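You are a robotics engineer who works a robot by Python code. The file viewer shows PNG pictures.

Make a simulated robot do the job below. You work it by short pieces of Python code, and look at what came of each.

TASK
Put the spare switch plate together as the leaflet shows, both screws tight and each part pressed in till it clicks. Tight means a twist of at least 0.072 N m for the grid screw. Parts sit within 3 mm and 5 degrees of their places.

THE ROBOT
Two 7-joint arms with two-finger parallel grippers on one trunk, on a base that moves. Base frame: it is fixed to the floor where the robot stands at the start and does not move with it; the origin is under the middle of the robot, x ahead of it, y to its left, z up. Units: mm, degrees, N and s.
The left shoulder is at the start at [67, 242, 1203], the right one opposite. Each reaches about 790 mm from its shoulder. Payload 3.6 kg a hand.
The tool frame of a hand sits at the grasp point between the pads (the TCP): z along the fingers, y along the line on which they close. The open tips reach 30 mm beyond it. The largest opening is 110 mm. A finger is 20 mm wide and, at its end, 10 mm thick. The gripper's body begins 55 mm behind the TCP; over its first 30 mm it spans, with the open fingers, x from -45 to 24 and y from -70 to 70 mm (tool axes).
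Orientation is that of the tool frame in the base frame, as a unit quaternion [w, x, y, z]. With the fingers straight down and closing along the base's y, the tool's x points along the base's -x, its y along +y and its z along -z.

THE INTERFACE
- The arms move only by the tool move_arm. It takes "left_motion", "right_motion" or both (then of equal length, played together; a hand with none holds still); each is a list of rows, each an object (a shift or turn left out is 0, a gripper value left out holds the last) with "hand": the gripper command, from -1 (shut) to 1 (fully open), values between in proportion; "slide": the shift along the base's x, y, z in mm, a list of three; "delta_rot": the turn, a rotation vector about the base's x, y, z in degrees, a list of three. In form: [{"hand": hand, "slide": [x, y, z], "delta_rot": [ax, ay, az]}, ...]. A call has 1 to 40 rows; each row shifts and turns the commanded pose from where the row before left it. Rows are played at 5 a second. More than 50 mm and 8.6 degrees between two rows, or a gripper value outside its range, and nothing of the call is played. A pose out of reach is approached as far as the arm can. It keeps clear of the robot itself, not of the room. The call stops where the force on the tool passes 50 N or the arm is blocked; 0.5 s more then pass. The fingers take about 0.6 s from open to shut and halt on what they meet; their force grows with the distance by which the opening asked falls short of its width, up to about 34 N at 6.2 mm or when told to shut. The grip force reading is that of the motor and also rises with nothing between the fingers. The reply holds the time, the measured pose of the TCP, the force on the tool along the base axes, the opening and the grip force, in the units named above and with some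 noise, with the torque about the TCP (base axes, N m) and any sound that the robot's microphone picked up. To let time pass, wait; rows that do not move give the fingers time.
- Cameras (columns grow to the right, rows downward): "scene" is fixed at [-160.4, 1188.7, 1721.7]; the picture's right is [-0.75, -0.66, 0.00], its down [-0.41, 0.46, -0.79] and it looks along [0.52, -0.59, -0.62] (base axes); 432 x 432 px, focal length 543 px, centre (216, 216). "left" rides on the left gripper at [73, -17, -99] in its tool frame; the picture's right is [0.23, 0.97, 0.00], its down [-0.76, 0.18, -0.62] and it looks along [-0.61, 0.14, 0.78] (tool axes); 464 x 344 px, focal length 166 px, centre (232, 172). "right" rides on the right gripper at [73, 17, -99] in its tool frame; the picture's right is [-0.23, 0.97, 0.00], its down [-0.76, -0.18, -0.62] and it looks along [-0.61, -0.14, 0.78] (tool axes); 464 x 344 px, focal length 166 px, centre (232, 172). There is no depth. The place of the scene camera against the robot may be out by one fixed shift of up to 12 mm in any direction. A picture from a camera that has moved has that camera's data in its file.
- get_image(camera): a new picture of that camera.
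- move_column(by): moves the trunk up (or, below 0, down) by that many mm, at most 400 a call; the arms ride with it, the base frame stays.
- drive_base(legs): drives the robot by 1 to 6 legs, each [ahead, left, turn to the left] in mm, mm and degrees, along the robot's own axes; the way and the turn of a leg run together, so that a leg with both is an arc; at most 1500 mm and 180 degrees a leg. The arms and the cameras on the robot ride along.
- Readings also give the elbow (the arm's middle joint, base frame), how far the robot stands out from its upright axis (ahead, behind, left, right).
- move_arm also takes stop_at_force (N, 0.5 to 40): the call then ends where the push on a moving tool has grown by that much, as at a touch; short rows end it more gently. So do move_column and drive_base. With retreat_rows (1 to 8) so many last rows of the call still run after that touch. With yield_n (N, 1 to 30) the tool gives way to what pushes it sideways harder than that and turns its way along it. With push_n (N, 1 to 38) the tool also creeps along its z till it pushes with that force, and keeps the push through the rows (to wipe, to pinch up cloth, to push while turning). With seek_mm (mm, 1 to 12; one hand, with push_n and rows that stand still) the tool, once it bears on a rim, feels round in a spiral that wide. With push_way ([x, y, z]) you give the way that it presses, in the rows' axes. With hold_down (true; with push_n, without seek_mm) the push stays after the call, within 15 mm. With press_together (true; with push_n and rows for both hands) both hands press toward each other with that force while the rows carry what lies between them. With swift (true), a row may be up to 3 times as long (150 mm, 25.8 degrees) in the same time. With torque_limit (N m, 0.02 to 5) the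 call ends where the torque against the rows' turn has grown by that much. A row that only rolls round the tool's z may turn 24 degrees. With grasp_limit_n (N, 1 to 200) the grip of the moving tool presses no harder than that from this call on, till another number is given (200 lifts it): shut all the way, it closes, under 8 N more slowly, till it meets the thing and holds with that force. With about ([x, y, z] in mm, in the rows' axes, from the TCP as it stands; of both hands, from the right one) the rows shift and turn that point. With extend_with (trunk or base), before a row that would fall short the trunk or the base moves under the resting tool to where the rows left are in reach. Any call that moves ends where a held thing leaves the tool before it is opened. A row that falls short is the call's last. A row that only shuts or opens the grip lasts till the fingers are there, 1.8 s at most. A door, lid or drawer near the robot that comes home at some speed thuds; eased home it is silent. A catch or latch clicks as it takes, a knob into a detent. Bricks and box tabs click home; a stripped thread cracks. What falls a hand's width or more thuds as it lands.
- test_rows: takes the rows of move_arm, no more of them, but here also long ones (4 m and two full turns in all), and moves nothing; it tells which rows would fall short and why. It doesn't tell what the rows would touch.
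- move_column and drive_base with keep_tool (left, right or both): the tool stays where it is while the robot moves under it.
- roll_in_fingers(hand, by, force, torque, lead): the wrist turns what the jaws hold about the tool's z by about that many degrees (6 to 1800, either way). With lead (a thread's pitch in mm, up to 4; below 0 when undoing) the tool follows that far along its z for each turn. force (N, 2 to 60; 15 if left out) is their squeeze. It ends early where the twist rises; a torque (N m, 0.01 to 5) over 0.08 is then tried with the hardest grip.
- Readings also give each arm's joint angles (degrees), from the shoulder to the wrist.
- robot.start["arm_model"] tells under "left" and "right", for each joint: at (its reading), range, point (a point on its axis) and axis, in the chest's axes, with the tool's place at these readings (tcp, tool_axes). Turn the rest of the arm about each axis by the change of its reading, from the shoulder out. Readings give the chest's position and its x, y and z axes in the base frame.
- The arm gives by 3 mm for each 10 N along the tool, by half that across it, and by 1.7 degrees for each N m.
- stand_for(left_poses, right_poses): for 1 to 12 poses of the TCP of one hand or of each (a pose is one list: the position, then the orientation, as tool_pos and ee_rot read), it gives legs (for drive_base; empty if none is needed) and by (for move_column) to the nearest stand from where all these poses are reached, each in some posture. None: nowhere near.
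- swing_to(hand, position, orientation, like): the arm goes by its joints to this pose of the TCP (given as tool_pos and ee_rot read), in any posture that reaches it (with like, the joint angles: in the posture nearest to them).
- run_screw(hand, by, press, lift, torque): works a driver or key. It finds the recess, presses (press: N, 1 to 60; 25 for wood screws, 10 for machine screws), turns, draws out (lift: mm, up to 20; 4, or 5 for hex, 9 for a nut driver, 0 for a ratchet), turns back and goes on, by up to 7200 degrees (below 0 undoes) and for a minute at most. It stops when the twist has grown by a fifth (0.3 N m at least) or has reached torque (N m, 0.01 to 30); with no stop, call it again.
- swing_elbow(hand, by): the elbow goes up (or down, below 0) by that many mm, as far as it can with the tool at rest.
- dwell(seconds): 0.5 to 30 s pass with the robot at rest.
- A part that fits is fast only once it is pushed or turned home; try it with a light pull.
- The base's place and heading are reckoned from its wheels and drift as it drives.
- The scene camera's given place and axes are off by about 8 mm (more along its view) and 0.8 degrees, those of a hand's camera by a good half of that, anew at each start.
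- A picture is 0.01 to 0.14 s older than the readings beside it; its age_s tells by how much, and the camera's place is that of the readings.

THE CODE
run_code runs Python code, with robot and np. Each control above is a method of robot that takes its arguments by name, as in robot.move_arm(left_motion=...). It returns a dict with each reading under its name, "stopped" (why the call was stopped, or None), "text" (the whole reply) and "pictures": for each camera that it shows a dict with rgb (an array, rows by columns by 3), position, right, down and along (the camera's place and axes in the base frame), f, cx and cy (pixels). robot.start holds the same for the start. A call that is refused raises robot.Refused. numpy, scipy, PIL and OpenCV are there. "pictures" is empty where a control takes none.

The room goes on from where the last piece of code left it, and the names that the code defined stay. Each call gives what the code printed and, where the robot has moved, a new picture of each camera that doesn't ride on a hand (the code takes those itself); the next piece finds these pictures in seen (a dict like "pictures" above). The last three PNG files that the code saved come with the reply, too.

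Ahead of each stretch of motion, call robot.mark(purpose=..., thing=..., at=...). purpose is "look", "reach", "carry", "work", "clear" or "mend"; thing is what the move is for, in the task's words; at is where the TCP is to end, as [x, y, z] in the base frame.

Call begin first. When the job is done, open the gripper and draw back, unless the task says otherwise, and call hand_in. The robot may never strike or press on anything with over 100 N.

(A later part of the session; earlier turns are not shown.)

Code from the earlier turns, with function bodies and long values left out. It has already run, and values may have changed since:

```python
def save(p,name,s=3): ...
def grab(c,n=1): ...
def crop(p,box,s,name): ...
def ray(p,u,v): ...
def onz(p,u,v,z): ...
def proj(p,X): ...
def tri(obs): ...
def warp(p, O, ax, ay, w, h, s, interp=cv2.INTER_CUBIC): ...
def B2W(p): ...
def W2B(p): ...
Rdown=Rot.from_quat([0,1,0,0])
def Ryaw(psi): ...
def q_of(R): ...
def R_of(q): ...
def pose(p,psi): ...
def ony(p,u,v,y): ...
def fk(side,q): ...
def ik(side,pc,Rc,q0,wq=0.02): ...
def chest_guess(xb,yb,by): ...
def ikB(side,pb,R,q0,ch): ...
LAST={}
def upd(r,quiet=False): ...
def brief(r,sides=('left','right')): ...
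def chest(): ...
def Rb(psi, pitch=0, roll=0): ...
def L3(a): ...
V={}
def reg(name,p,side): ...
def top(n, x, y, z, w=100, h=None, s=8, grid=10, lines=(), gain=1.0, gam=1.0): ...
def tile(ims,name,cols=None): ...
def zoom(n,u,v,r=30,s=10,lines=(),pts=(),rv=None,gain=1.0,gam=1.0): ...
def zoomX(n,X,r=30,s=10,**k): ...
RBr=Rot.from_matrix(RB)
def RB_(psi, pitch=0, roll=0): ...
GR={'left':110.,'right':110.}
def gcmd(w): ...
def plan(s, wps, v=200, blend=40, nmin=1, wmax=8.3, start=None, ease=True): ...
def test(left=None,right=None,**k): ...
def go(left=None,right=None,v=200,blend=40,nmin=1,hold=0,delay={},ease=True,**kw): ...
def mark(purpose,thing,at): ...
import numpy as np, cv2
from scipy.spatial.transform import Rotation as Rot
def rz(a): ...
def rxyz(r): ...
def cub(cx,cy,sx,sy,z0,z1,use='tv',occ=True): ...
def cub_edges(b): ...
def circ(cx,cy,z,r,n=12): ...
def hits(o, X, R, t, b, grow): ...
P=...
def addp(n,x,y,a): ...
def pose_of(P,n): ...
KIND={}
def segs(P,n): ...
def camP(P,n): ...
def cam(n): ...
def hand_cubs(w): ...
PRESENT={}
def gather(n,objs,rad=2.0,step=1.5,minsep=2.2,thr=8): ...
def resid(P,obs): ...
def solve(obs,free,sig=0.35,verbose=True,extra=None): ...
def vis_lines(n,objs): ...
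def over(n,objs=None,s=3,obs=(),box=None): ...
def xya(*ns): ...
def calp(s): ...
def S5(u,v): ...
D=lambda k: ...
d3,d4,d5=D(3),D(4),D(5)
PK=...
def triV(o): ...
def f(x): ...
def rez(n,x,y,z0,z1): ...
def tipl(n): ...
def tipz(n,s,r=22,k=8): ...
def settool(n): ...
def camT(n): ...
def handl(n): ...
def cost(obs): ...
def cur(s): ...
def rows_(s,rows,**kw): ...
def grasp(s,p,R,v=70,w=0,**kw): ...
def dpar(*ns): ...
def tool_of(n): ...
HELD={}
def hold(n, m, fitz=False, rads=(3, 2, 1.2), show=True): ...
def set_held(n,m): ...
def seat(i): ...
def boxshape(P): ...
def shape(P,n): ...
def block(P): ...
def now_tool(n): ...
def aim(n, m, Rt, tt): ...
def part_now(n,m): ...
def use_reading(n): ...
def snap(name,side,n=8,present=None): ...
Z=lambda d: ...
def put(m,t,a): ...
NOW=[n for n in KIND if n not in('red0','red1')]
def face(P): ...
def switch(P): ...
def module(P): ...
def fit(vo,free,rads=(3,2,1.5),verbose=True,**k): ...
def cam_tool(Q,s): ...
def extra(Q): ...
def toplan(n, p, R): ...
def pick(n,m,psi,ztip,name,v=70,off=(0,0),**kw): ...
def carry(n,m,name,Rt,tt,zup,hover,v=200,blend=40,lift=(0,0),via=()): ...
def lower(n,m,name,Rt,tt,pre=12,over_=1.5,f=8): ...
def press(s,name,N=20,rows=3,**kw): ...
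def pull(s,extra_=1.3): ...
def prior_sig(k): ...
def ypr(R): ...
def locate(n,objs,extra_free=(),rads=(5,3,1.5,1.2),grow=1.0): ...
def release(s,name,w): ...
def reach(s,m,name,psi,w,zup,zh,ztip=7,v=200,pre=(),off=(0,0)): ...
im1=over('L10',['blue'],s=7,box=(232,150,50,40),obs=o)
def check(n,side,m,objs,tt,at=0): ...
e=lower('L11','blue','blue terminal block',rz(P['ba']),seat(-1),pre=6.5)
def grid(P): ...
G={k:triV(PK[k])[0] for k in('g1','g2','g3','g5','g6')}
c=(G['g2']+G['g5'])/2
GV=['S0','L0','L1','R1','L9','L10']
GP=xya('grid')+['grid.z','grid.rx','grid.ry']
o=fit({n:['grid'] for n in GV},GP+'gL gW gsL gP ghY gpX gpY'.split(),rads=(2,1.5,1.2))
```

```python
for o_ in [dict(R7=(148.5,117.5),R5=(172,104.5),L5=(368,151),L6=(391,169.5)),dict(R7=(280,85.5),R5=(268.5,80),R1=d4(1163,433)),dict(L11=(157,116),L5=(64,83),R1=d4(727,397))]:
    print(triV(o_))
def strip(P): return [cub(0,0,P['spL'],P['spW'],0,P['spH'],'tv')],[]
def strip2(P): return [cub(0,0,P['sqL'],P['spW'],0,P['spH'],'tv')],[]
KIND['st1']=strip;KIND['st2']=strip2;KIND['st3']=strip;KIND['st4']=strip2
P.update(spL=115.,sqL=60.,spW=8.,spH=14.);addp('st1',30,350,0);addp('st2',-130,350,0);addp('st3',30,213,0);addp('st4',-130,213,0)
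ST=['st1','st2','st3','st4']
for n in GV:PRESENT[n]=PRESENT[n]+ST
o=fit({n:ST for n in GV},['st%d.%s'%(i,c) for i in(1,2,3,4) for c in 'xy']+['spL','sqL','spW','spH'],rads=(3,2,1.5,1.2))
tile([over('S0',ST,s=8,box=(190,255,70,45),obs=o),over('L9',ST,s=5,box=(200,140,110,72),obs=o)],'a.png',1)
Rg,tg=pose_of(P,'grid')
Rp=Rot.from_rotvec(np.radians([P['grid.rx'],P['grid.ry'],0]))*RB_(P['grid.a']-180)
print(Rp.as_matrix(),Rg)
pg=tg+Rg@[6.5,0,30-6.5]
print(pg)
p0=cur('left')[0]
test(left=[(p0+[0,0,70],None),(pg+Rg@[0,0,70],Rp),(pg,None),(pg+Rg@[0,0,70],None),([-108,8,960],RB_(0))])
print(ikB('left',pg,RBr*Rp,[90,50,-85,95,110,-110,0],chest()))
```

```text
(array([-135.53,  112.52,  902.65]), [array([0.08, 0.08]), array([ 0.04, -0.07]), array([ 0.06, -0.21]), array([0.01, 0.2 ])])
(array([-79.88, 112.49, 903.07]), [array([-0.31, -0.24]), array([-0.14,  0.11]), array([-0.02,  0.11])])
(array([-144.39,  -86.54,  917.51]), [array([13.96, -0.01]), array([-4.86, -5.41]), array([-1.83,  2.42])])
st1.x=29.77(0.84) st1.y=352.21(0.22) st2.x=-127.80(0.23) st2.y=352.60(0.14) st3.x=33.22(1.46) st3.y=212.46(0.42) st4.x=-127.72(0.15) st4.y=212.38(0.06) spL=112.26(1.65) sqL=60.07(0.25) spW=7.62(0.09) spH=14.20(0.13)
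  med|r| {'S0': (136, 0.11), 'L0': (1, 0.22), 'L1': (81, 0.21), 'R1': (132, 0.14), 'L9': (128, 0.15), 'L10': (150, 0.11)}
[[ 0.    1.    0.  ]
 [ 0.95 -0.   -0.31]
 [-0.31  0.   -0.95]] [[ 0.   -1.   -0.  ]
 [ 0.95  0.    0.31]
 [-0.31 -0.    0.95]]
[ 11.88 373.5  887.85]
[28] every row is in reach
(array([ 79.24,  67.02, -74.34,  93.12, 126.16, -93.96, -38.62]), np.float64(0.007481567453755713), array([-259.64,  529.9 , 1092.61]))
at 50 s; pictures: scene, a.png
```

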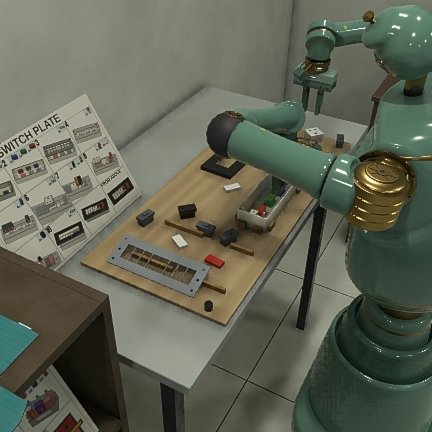

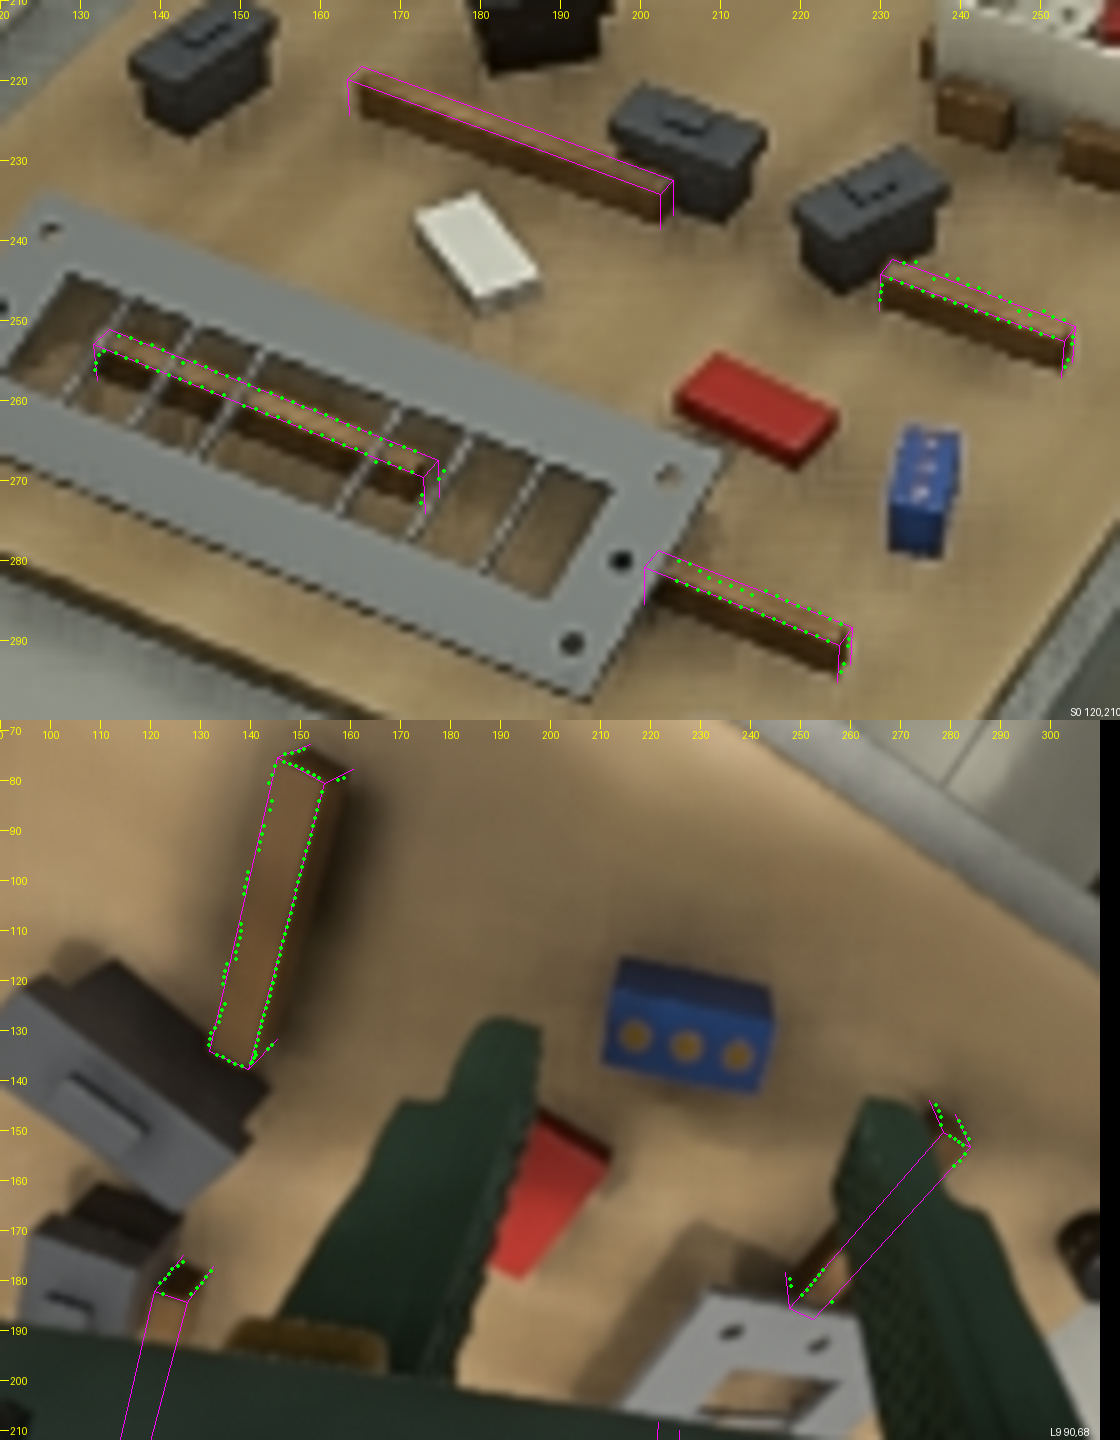

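```python
put('blue',seat(-1),P['ba'])
NOW+=ST
release('left','blue terminal block',39)
p0=cur('left')[0]
pg=tg+Rg@[7,0,30-6.3]
mark('reach','grid',pg)
go(left=[(p0+[0,0,75],None,None),(pg+Rg@[0,0,85],Rp,60),(pg+Rg@[0,0,35],None,None)],hold=1)
snap('L13','left');o=locate('L13',['grid'],rads=(4,3,2,1.2))
over('L13',['grid','st1','board','rk1'],obs=o).save('a.png')
```

```text
stopped: None | left joints allow a turn about the tool's z of: [330.0, -90.0] | t 50.7
  left pB [-107.7   -53.38  889.5 ] ypr [-0.24 -0.32 -0.27] F [0.09 0.39 0.  ] T [ 0.04 -0.02  0.01] w 39.0 0.1 q [ 106.    0. -106.  101.  118.  -87.  125.]
  cur [-107.7   -53.38  889.5 ]
stopped: None | left joints allow a turn about the tool's z of: [140.0, -220.0] | t 54.5
  left pB [ 13.37 387.04 922.9 ] ypr [-89.97 -17.79   0.17] F [ 0.02  0.1  -0.3 ] T [0.   0.01 0.03] w 60.1 0.1 q [ 85.  69. -76.  93. 131. -99. -37.]
  L13 fitted TCP [ 12.62 387.83 921.69] - reading [-0.75  0.79 -1.21] ypr [-90.18 -17.38   0.15] reading [-89.97 -17.79   0.17] n 414 med 0.09
at 55 s; pictures: scene, a.png
```

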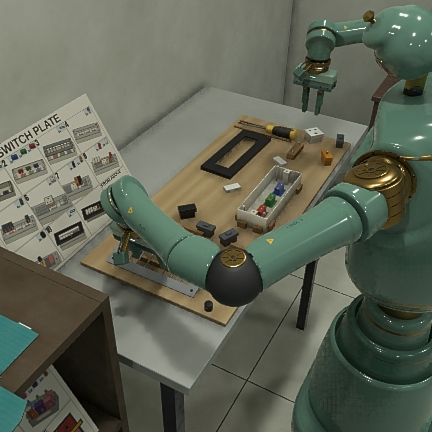

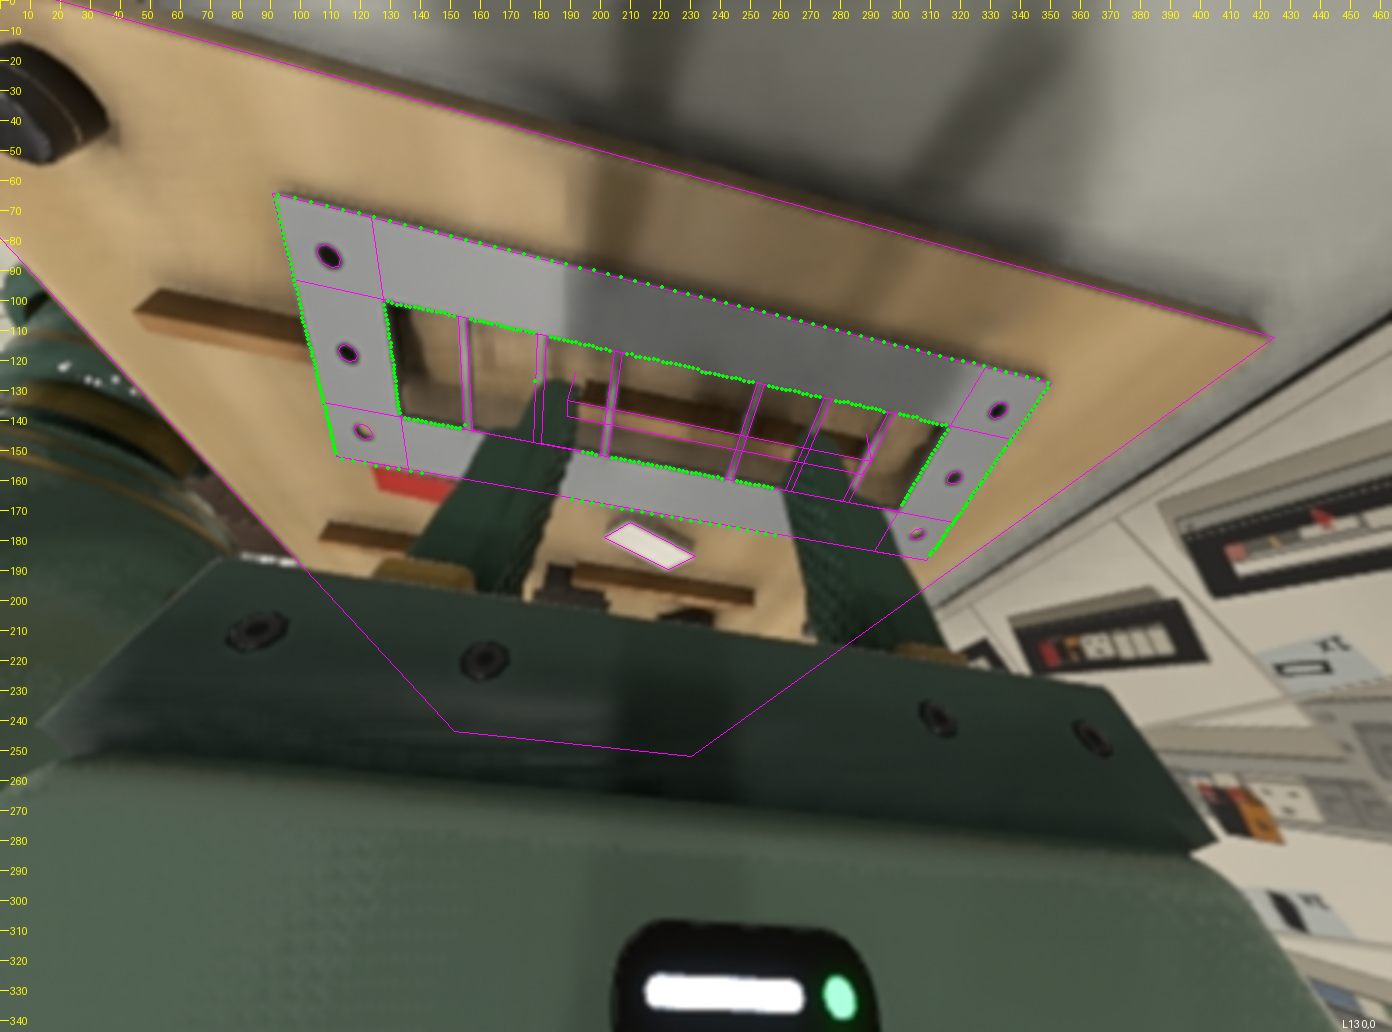

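```python
vo={n:['grid'] for n in GV};vo['L13']=['grid','board','rk1','st2','st3']
o=fit(vo,GP+'gL gW gsL gP'.split()+dpar('L13'),rads=(1.5,1.2))
print(tool_of('L13')[0]-V['L13']['rp'],ypr(tool_of('L13')[1]))
Rg,tg=pose_of(P,'grid');Rp=Rot.from_rotvec(np.radians([P['grid.rx'],P['grid.ry'],0]))*RB_(P['grid.a']-180)
pg=tg+Rg@[6.7,0,30-6.3]
p,R=toplan('L13',pg,Rp);print(p,cur('left')[0])
mark('reach','grid',p)
r=go(left=[(p+Rg@[0,0,15],R),(p,None)],v=25,blend=4,stop_at_force=4,hold=1)
snap('L14','left');o=locate('L14',['grid','board','st2'],rads=(3,2,1.2))
tp,tR=tool_of('L14');print('tips in grid frame',Rg.T@(tp+tR@[0,0,30]-tg))
over('L14',['grid'],obs=o,s=4,box=(232,125,180,90)).save('a.png')
```

```text
grid.x=11.87(0.15) grid.y=360.14(0.08) grid.a=89.91(0.05) grid.z=17.46(0.10) grid.rx=-18.21(0.14) grid.ry=0.01(0.08) gL=231.96(0.32) gW=81.70(0.14) gsL=38.43(0.12) gP=23.29(0.04)
  med|r| {'S0': (267, 0.12), 'L0': (151, 0.14), 'L1': (202, 0.14), 'R1': (204, 0.1), 'L9': (40, 0.17), 'L13': (628, 0.08)}
[-0.7   1.17 -1.18] [-90.11 -17.44   0.08]
[ 12.58 372.75 889.06] [ 13.37 387.04 922.9 ]
stopped: stopped in row 10 (left hand): the force on the tool changed by as much as was asked; the commanded pose now lies on the row's line, as far along as the tool got | left joints allow a turn about the tool's z of: [140.0, -220.0] / stopped in row 10 (left hand): the force on the tool changed by as much as was asked; the commanded pose now lies on the row's line, as far along as the tool got | t 57.1
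  left pB [ 10.7  372.47 891.3 ] ypr [-89.99 -18.49  -0.16] F [-1.37  0.73  1.9 ] T [-0.02 -0.01  0.03] w 60.2 0.1 q [ 81.  67. -76.  93. 127. -94. -39.]
  L14 fitted TCP [ 10.67 373.23 891.94] - reading [-0.03  0.76  0.64] ypr [-90.08 -18.21   0.05] reading [-89.99 -18.49  -0.16] n 715 med 0.15
tips in grid frame [ 4.78  1.2  -2.66]
at 57 s; pictures: scene, a.png
```

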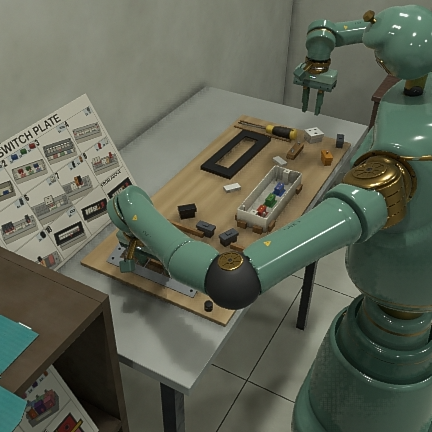

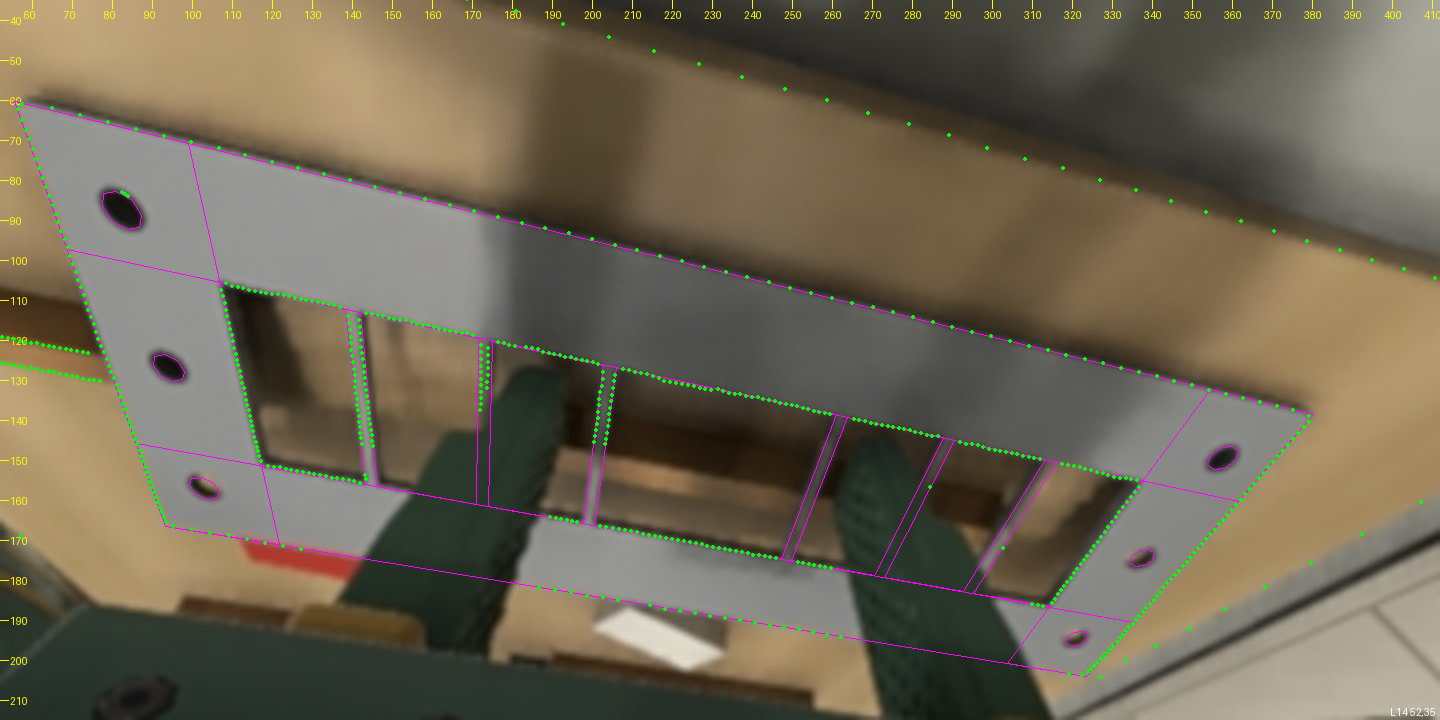

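```python
p0=cur('left')[0]
mark('reach','grid',p0+Rg@[2.8,-1,-3.3])
r=go(left=[(p0+Rg@[2.8,-1.0,0.2],None),(p0+Rg@[2.8,-1.0,-3.3],None)],v=10,blend=0.05,stop_at_force=4,hold=1,ease=False)
snap('L15','left');o=locate('L15',['grid','board','st2'],rads=(3,2,1.2))
tp,tR=tool_of('L15');e=Rg.T@(tp+tR@[0,0,30]-tg);print('tips in grid frame',e)
if e[2]<-3.8:
    r=rows_('left',[{'hand':-1},{}],grasp_limit_n=24);GR['left']=0.
    snap('L16','left')
    over('L16',['grid'],s=4,box=(232,125,180,90)).save('a.png')
```

```text
stopped: None | left joints allow a turn about the tool's z of: [140.0, -220.0] | t 58.2
  left pB [ 13.01 374.91 886.5 ] ypr [-90.   -18.33  -0.14] F [-0.43  1.23 -0.3 ] T [ 0.03  0.   -0.02] w 59.9 0.1 q [ 80.  67. -76.  93. 127. -93. -39.]
  L15 fitted TCP [ 12.13 375.01 887.37] - reading [-0.88  0.1   0.87] ypr [-90.09 -18.21  -0.03] reading [-90.   -18.33  -0.14] n 704 med 0.15
tips in grid frame [ 7.9  -0.22 -6.44]
stopped: None | left joints allow a turn about the tool's z of: [140.0, -220.0] | t 59.4
  left pB [ 13.01 374.91 886.7 ] ypr [-90.21 -18.69   0.18] F [0.98 1.11 1.7 ] T [0.04 0.02 0.  ] w 47.6 22.5 q [ 80.  67. -76.  93. 127. -93. -40.]
  cur [ 13.01 374.91 886.7 ]
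at 59 s; pictures: scene, a.png
```

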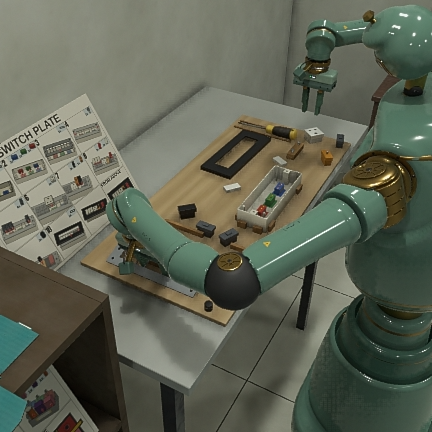

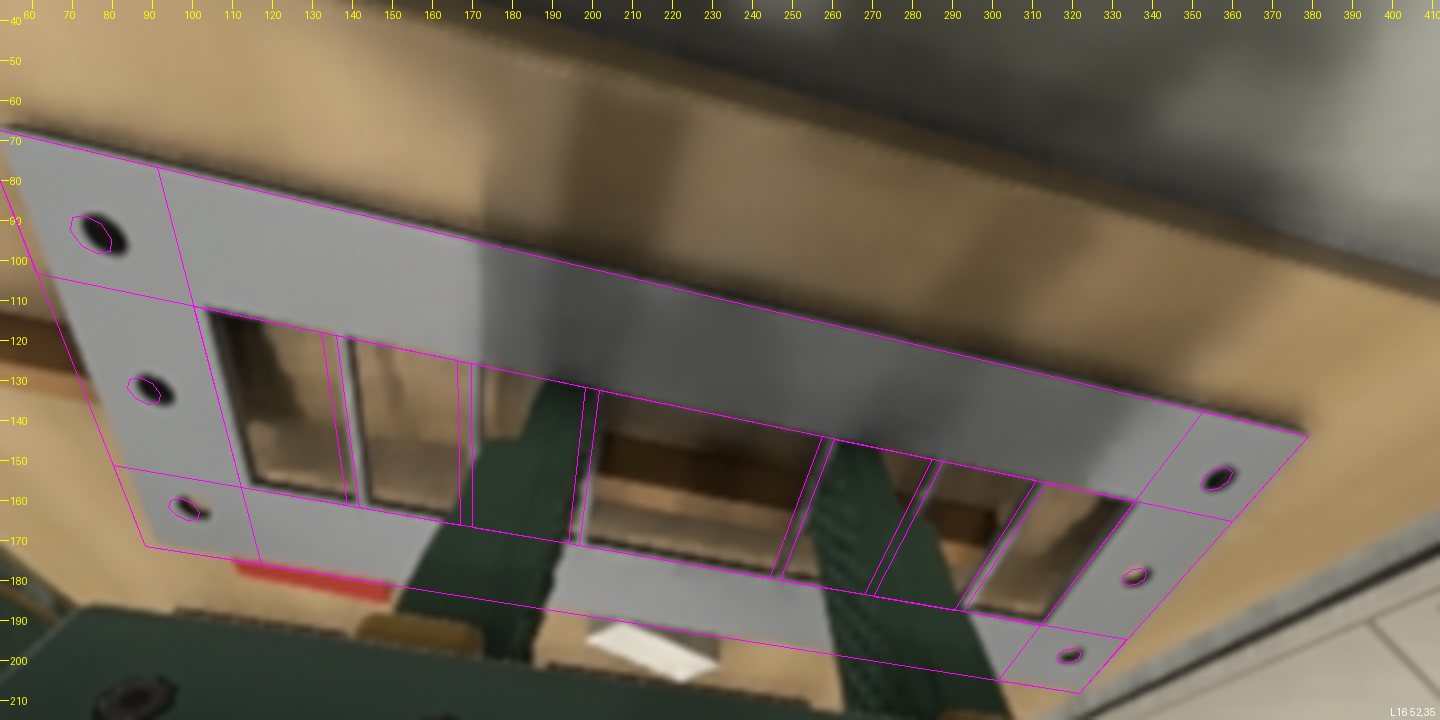

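```python
def hold6(n,m,rads=(3,2,1.2),more=()):
    V[n]['grow']=1.0
    obs=fit({n:[m]},xya(m)+[m+'.z',m+'.rx',m+'.ry']+list(more),rads=rads)
    tp,tR=tool_of(n);R,t=pose_of(P,m);HELD[m]=(tR.T@R,tR.T@(t-tp))
    print('in hand',HELD[m][1],'turn',np.degrees((Rot.from_matrix(HELD[m][0])*Rdown.inv()).as_rotvec()));return obs
def set_held(n,m):
    tp,tR=tool_of(n);R=tR@HELD[m][0];t=tp+tR@HELD[m][1]
    P[m+'.x'],P[m+'.y'],P[m+'.z']=t[0],t[1],t[2]-P['zb']
    z=R[:,2];ax=np.cross([0,0,1],z);sn=np.linalg.norm(ax);rv=ax/(sn+1e-12)*np.degrees(np.arctan2(sn,z[2]))
    Ry=rxyz(rv).T@R;P[m+'.a']=np.degrees(np.arctan2(Ry[1,0],Ry[0,0]))
    if m+'.rx' in P: P[m+'.rx'],P[m+'.ry']=rv[:2]
o=hold6('L16','grid',rads=(4,3,2,1.2))
def boxc(dz=0): return np.array([P['bx'],P['by'],P['zb']+dz])
P['gZ']=49.6
pt,R=aim('L16','grid',rz(P['ba']+180),boxc(P['gZ']));p0,R0_=cur('left');print(pt,ypr(R.as_matrix()))
w=[(p0+Rg@[0,0,35],None),([p0[0]-10,p0[1]-5,985],RB_(-85,0,-4)),([pt[0],pt[1]+15,990],R),(pt+[0,0,38],None)]
test(left=w)
mark('carry','grid',pt)
go(left=w,v=150,hold=1)
snap('L17','left');set_held('L17','grid')
over('L17',['grid','box']).save('a.png')
```

```text
grid.x=13.07(0.08) grid.y=359.89(0.07) grid.a=89.91(0.05) grid.z=16.70(0.06) grid.rx=-18.17(0.14) grid.ry=-0.19(0.06)
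  med|r| {'L16': (568, 0.09)}
in hand [-7.81  0.04 23.75] turn [  0.83   0.13 179.97]
[-116.07    7.27  923.28] [-0.2  -0.52 -0.07]
[16] every row is in reach
stopped: None | left joints allow a turn about the tool's z of: [340.0, -90.0] | t 63.6
  left pB [-117.44    8.03  963.4 ] ypr [-0.47 -0.35  0.08] F [ 0.31  0.03 -0.7 ] T [-0.02 -0.03  0.01] w 47.6 22.1 q [ 117.   12. -102.  114.  127.  -90.  126.]
at 64 s; pictures: scene, a.png
```

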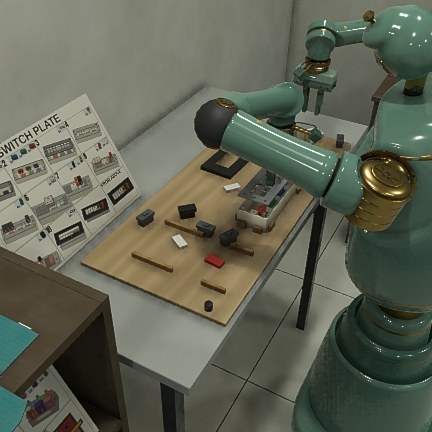

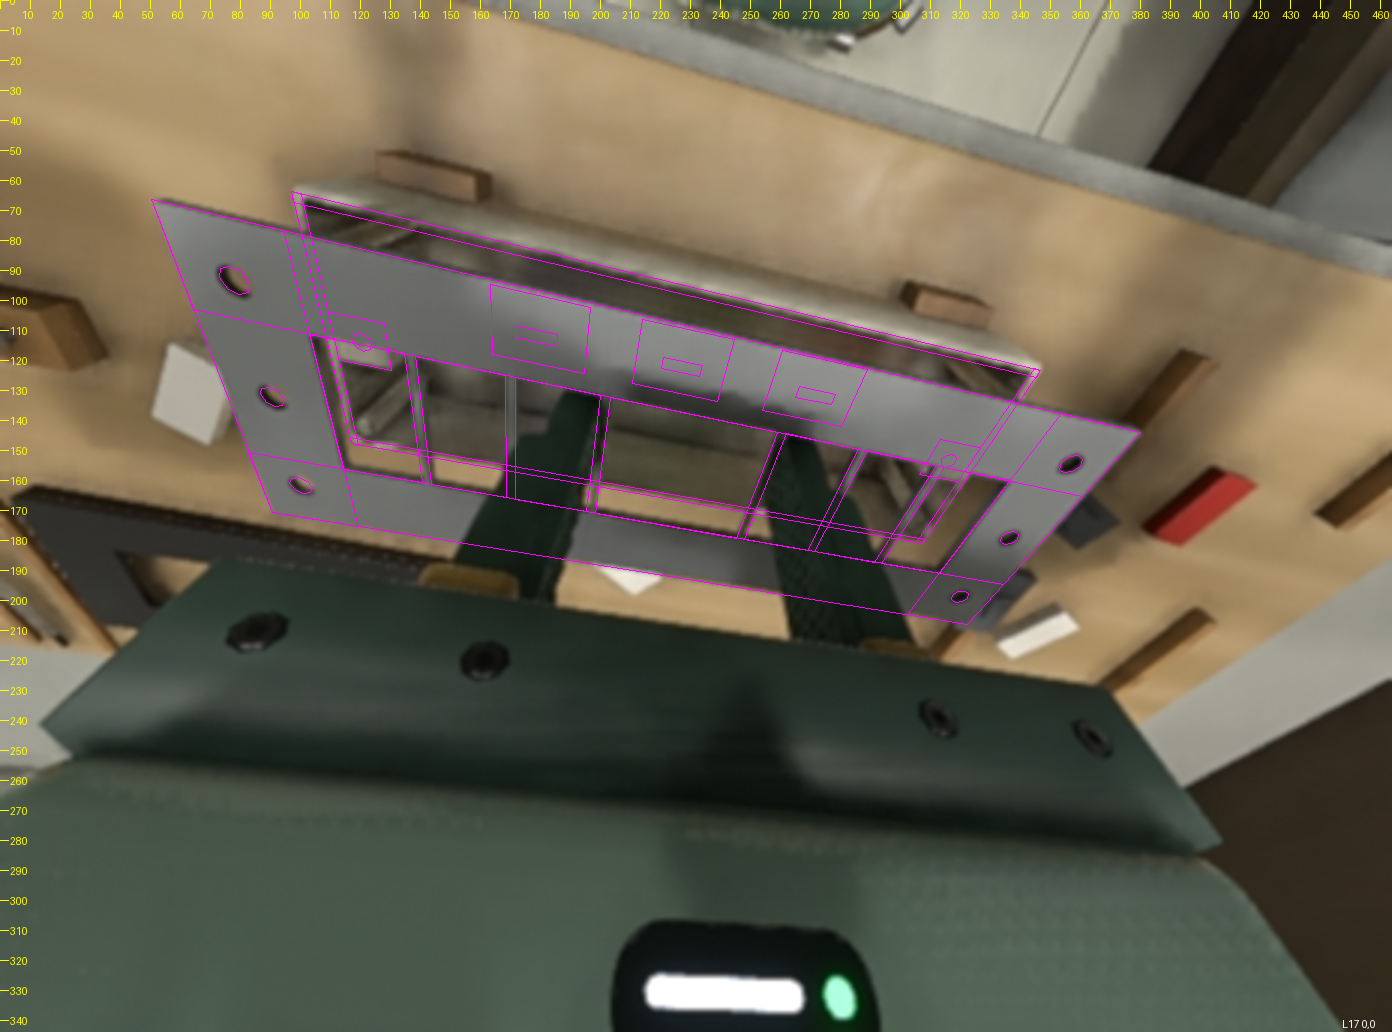

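```python
def nest(P): return [cub(0,0,P['nW'],P['nL'],0,P['nH'],'tv')],[]
P.update(nW=10.,nL=30.,nH=14.)
NB={'n1':(-155,96,0),'n2':(-155,-81,0),'n3':(-62,96,0),'n4':(-62,-81,0),'n5':(-88,130,90),'n6':(-129,130,90),'n7':(-88,-114,90),'n8':(-129,-114,90)}
for k,v in NB.items(): KIND[k]=nest;addp(k,*v)
NS=list(NB)
tile([over('L5',NS,s=3,box=(232,110,232,110)),over('R5',NS,s=3,box=(232,110,232,110))],'a.png',1)
tile([over('R2',NS,s=3,box=(232,110,232,110)),over('L17',NS,s=3,box=(232,110,232,110))],'b.png',1)
```

```text
at 64 s; pictures: a.png, b.png
```

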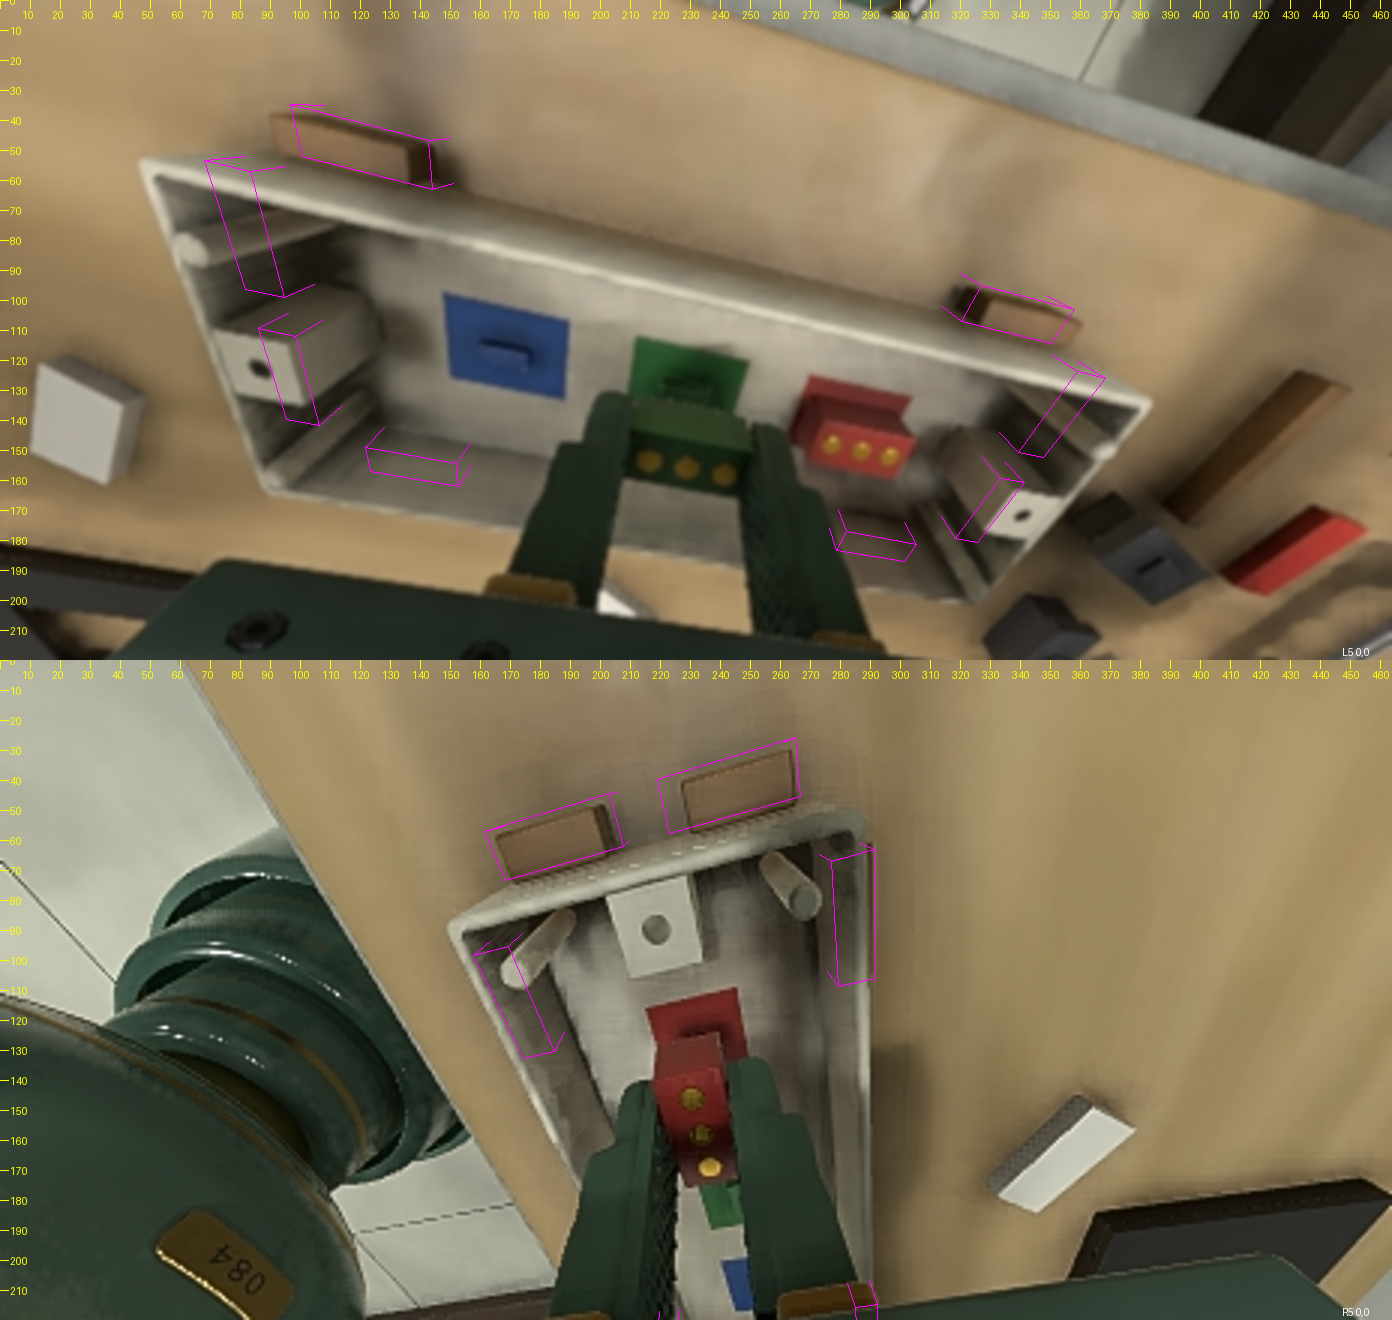

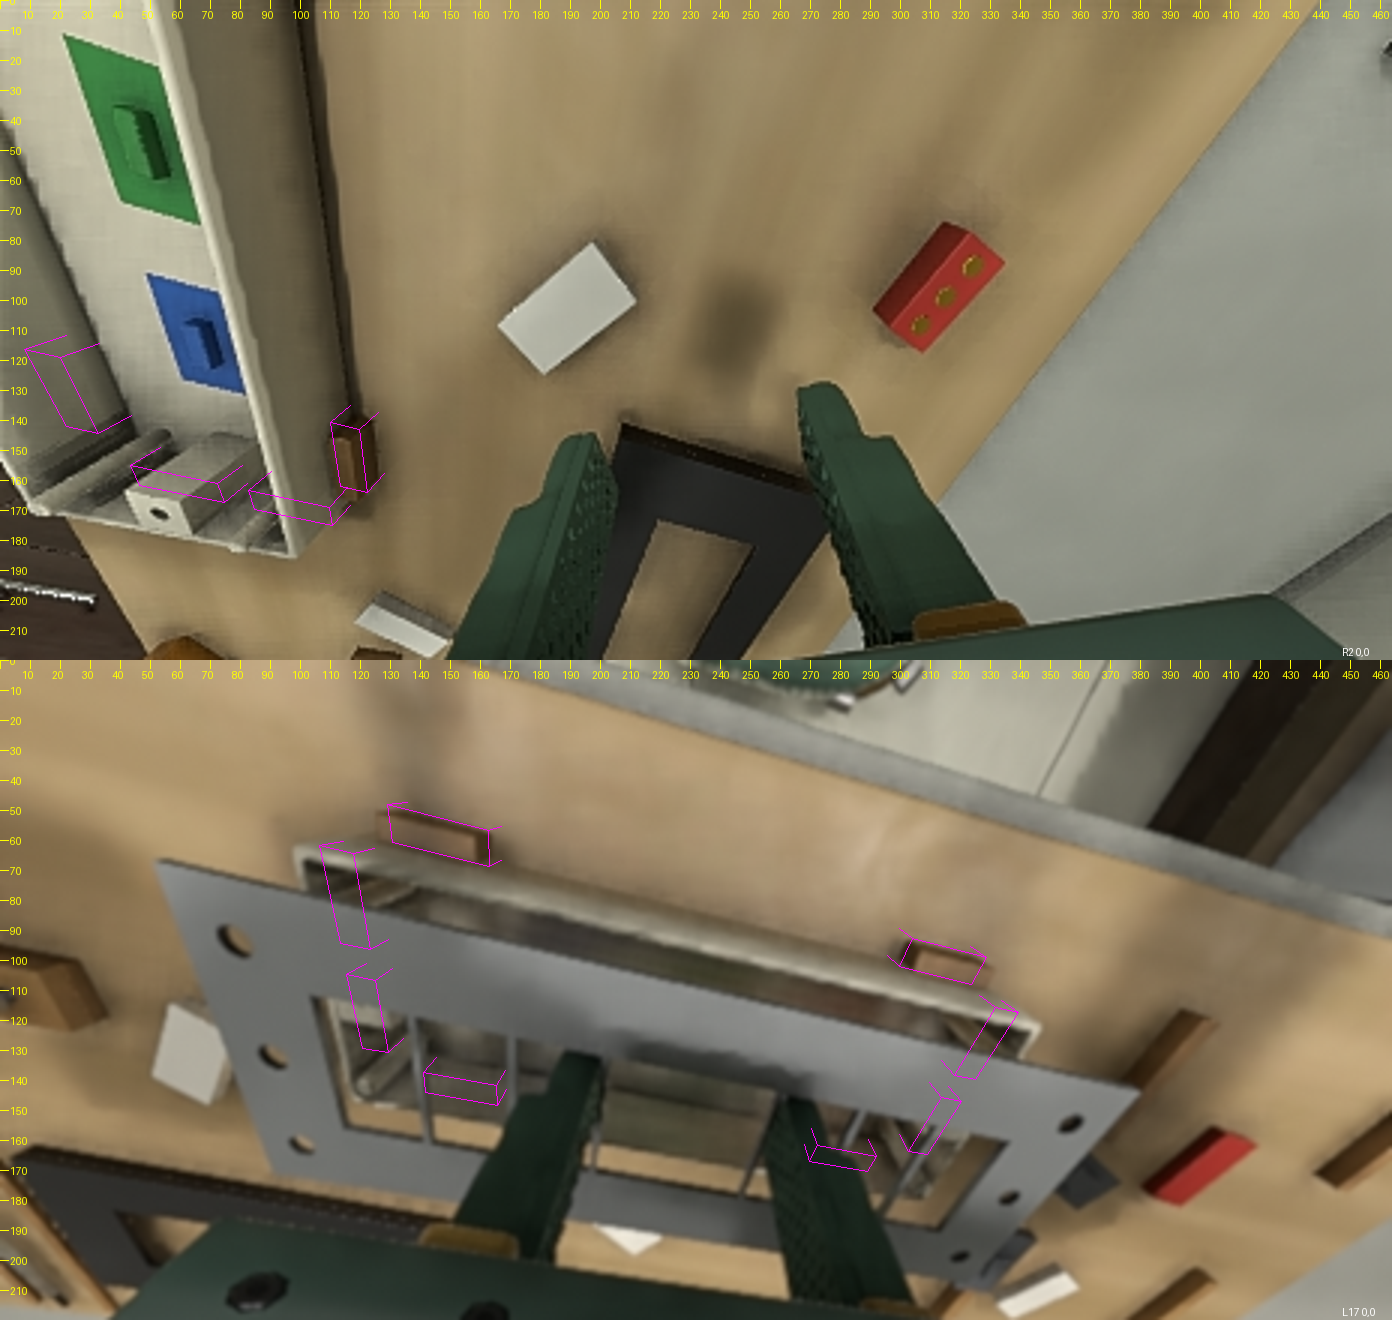

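```python
for k in NS[2:]: KIND.pop(k)
NS=['n1','n2'];addp('n1',-154.5,99,0);addp('n2',-154.5,-84,0);P.update(nW=8.)
def boxshape(P):
    L,W,H,T=P['bL'],P['bW'],P['bH'],P['bT']
    cs=[cub(s*(W-T)/2,0,T,L,0,H,'') for s in(1,-1)]+[cub(0,s*(L-T)/2,W,T,0,H,'') for s in (1,-1)]
    ex=[]
    for i in(-1,0,1): cs+=[cub(0,i*P['sP'],P['sW'],P['sL'],P['sz']-0.1,P['sz'],'t',False),cub(0,i*P['sP'],P['ribW'],P['ribL'],P['sz'],P['sz']+P['ribH'],'')]
    for s in(1,-1):
        b=cub(0,s*P['hY'],P['bossW'],P['bossW'],0,P['bossH'],'t');E=cub_edges(b);b['use']='';cs+=[b]
        ex+=[e for i,e in enumerate(E) if i!=(0 if s>0 else 2)]+circ(0,s*P['hY'],P['bossH'],P['hR'],8)
    cs+=[cub(0,0,W,L,0,H,'t',False),cub(0,0,W-2*T,L-2*T,0,H,'t',False)]
    return cs,ex
NEAR={'box','grid','red','green','blue'}
P.update(bL=232.,bW=81.,bH=46.,bT=2.5)
ST_=['rk1','rk2','rk3','rkR','st3','st4','face','swB','swC','n1','n2','board']
BV=['L5','L8','L11','L12']
def maskheld(n,poly):
    m=np.zeros((344,464),np.uint8);cv2.fillPoly(m,[np.array(poly)],1);V[n]['mask']=m>0
for n in BV:
    PRESENT[n]=[m for m in PRESENT[n] if m not in(('green','blue') if n in('L5','L8') else ('blue',))]+NS+ST
    maskheld(n,[[209,128],[253,136],[254,152],[248,170],[204,162]])
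PRESENT['R1']+=NS;PRESENT['R5']+=NS
vo={n:['box','red']+ST_ for n in BV};vo['R1']=['box']+ST_;vo['R5']=['box','rk2','face'];vo['L9']=['rkR','swC','swB','st4','board']
fr=['n1.x','n1.y','n2.x','n2.y','nW','nL','nH','bL','bW','bH','bT']
o=fit(vo,fr,rads=(3,2),verbose=False)
o=fit(vo,fr+dpar(*BV,'L9','R5')+xya('rk1','rk3','rkR','swB','swC')+['st3.x','st3.y','st4.x','st4.y','bx','by','ba'],rads=(1.5,1.2))
NOW+=NS;PRESENT['L17']=list(NOW)
set_held('L17','grid');o2=locate('L17',['box']+ST_,rads=(2.5,1.5,1.2));set_held('L17','grid');o2+=hold6('L17','grid',rads=(1.5,1.2))
print('grid - place',pose_of(P,'grid')[1]-boxc(P['gZ']),P['grid.a']-P['ba'],P['grid.rx'],P['grid.ry'])
over('L17',['grid','box']+ST_,obs=o2).save('a.png');over('L12',['box']+ST_,obs=o).save('b.png')
```

```text
n1.x=-153.70(6.12) n1.y=104.73(0.65) n2.x=-154.02(6.12) n2.y=-84.91(0.19) nW=9.58(12.25) nL=31.04(0.26) nH=9.79(0.76) bL=231.13(0.13) bW=81.14(0.09) bH=45.20(0.07) bT=2.25(0.03) rk1.x=15.37(0.92) rk1.y=259.78(1.32) rk1.a=58.32(5.57) rk3.x=-50.62(0.21) rk3.y=-192.59(0.18) rk3.a=60.53(0.28) rkR.x=-91.15(0.21) rkR.y=279.07(0.17) rkR.a=83.75(0.57) swB.x=-21.24(0.20) swB.y=196.47(0.32) swB.a=86.64(0.93) swC.x=-84.55(0.12) swC.y=197.31(0.14) swC.a=-22.91(0.23) st3.x=33.22(15.00) st3.y=212.46(15.00) st4.x=-128.58(0.15) st4.y=212.15(0.13) bx=-108.15(0.06) by=7.02(0.08) ba=-0.16(0.04)
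  med|r| {'L5': (1085, 0.15), 'L8': (987, 0.14), 'L11': (849, 0.15), 'L12': (768, 0.19), 'R1': (628, 0.14), 'R5': (514, 0.17), 'L9': (316, 0.18)}
  L17 fitted TCP [-116.82    7.77  963.14] - reading [ 0.62 -0.25 -0.26] ypr [-0.54 -0.09  0.03] reading [-0.47 -0.35  0.08] n 490 med 0.13
grid.x=-109.01(0.06) grid.y=7.83(0.08) grid.a=179.52(0.05) grid.z=89.56(0.06) grid.rx=0.10(0.06) grid.ry=0.62(0.14)
  med|r| {'L17': (506, 0.16)}
in hand [-7.77  0.12 23.59] turn [  1.11   0.11 179.94]
grid - place [-0.87  0.82 39.96] 179.67607496534157 0.10386696088464915 0.6168441622422508
at 64 s; pictures: a.png, b.png
```

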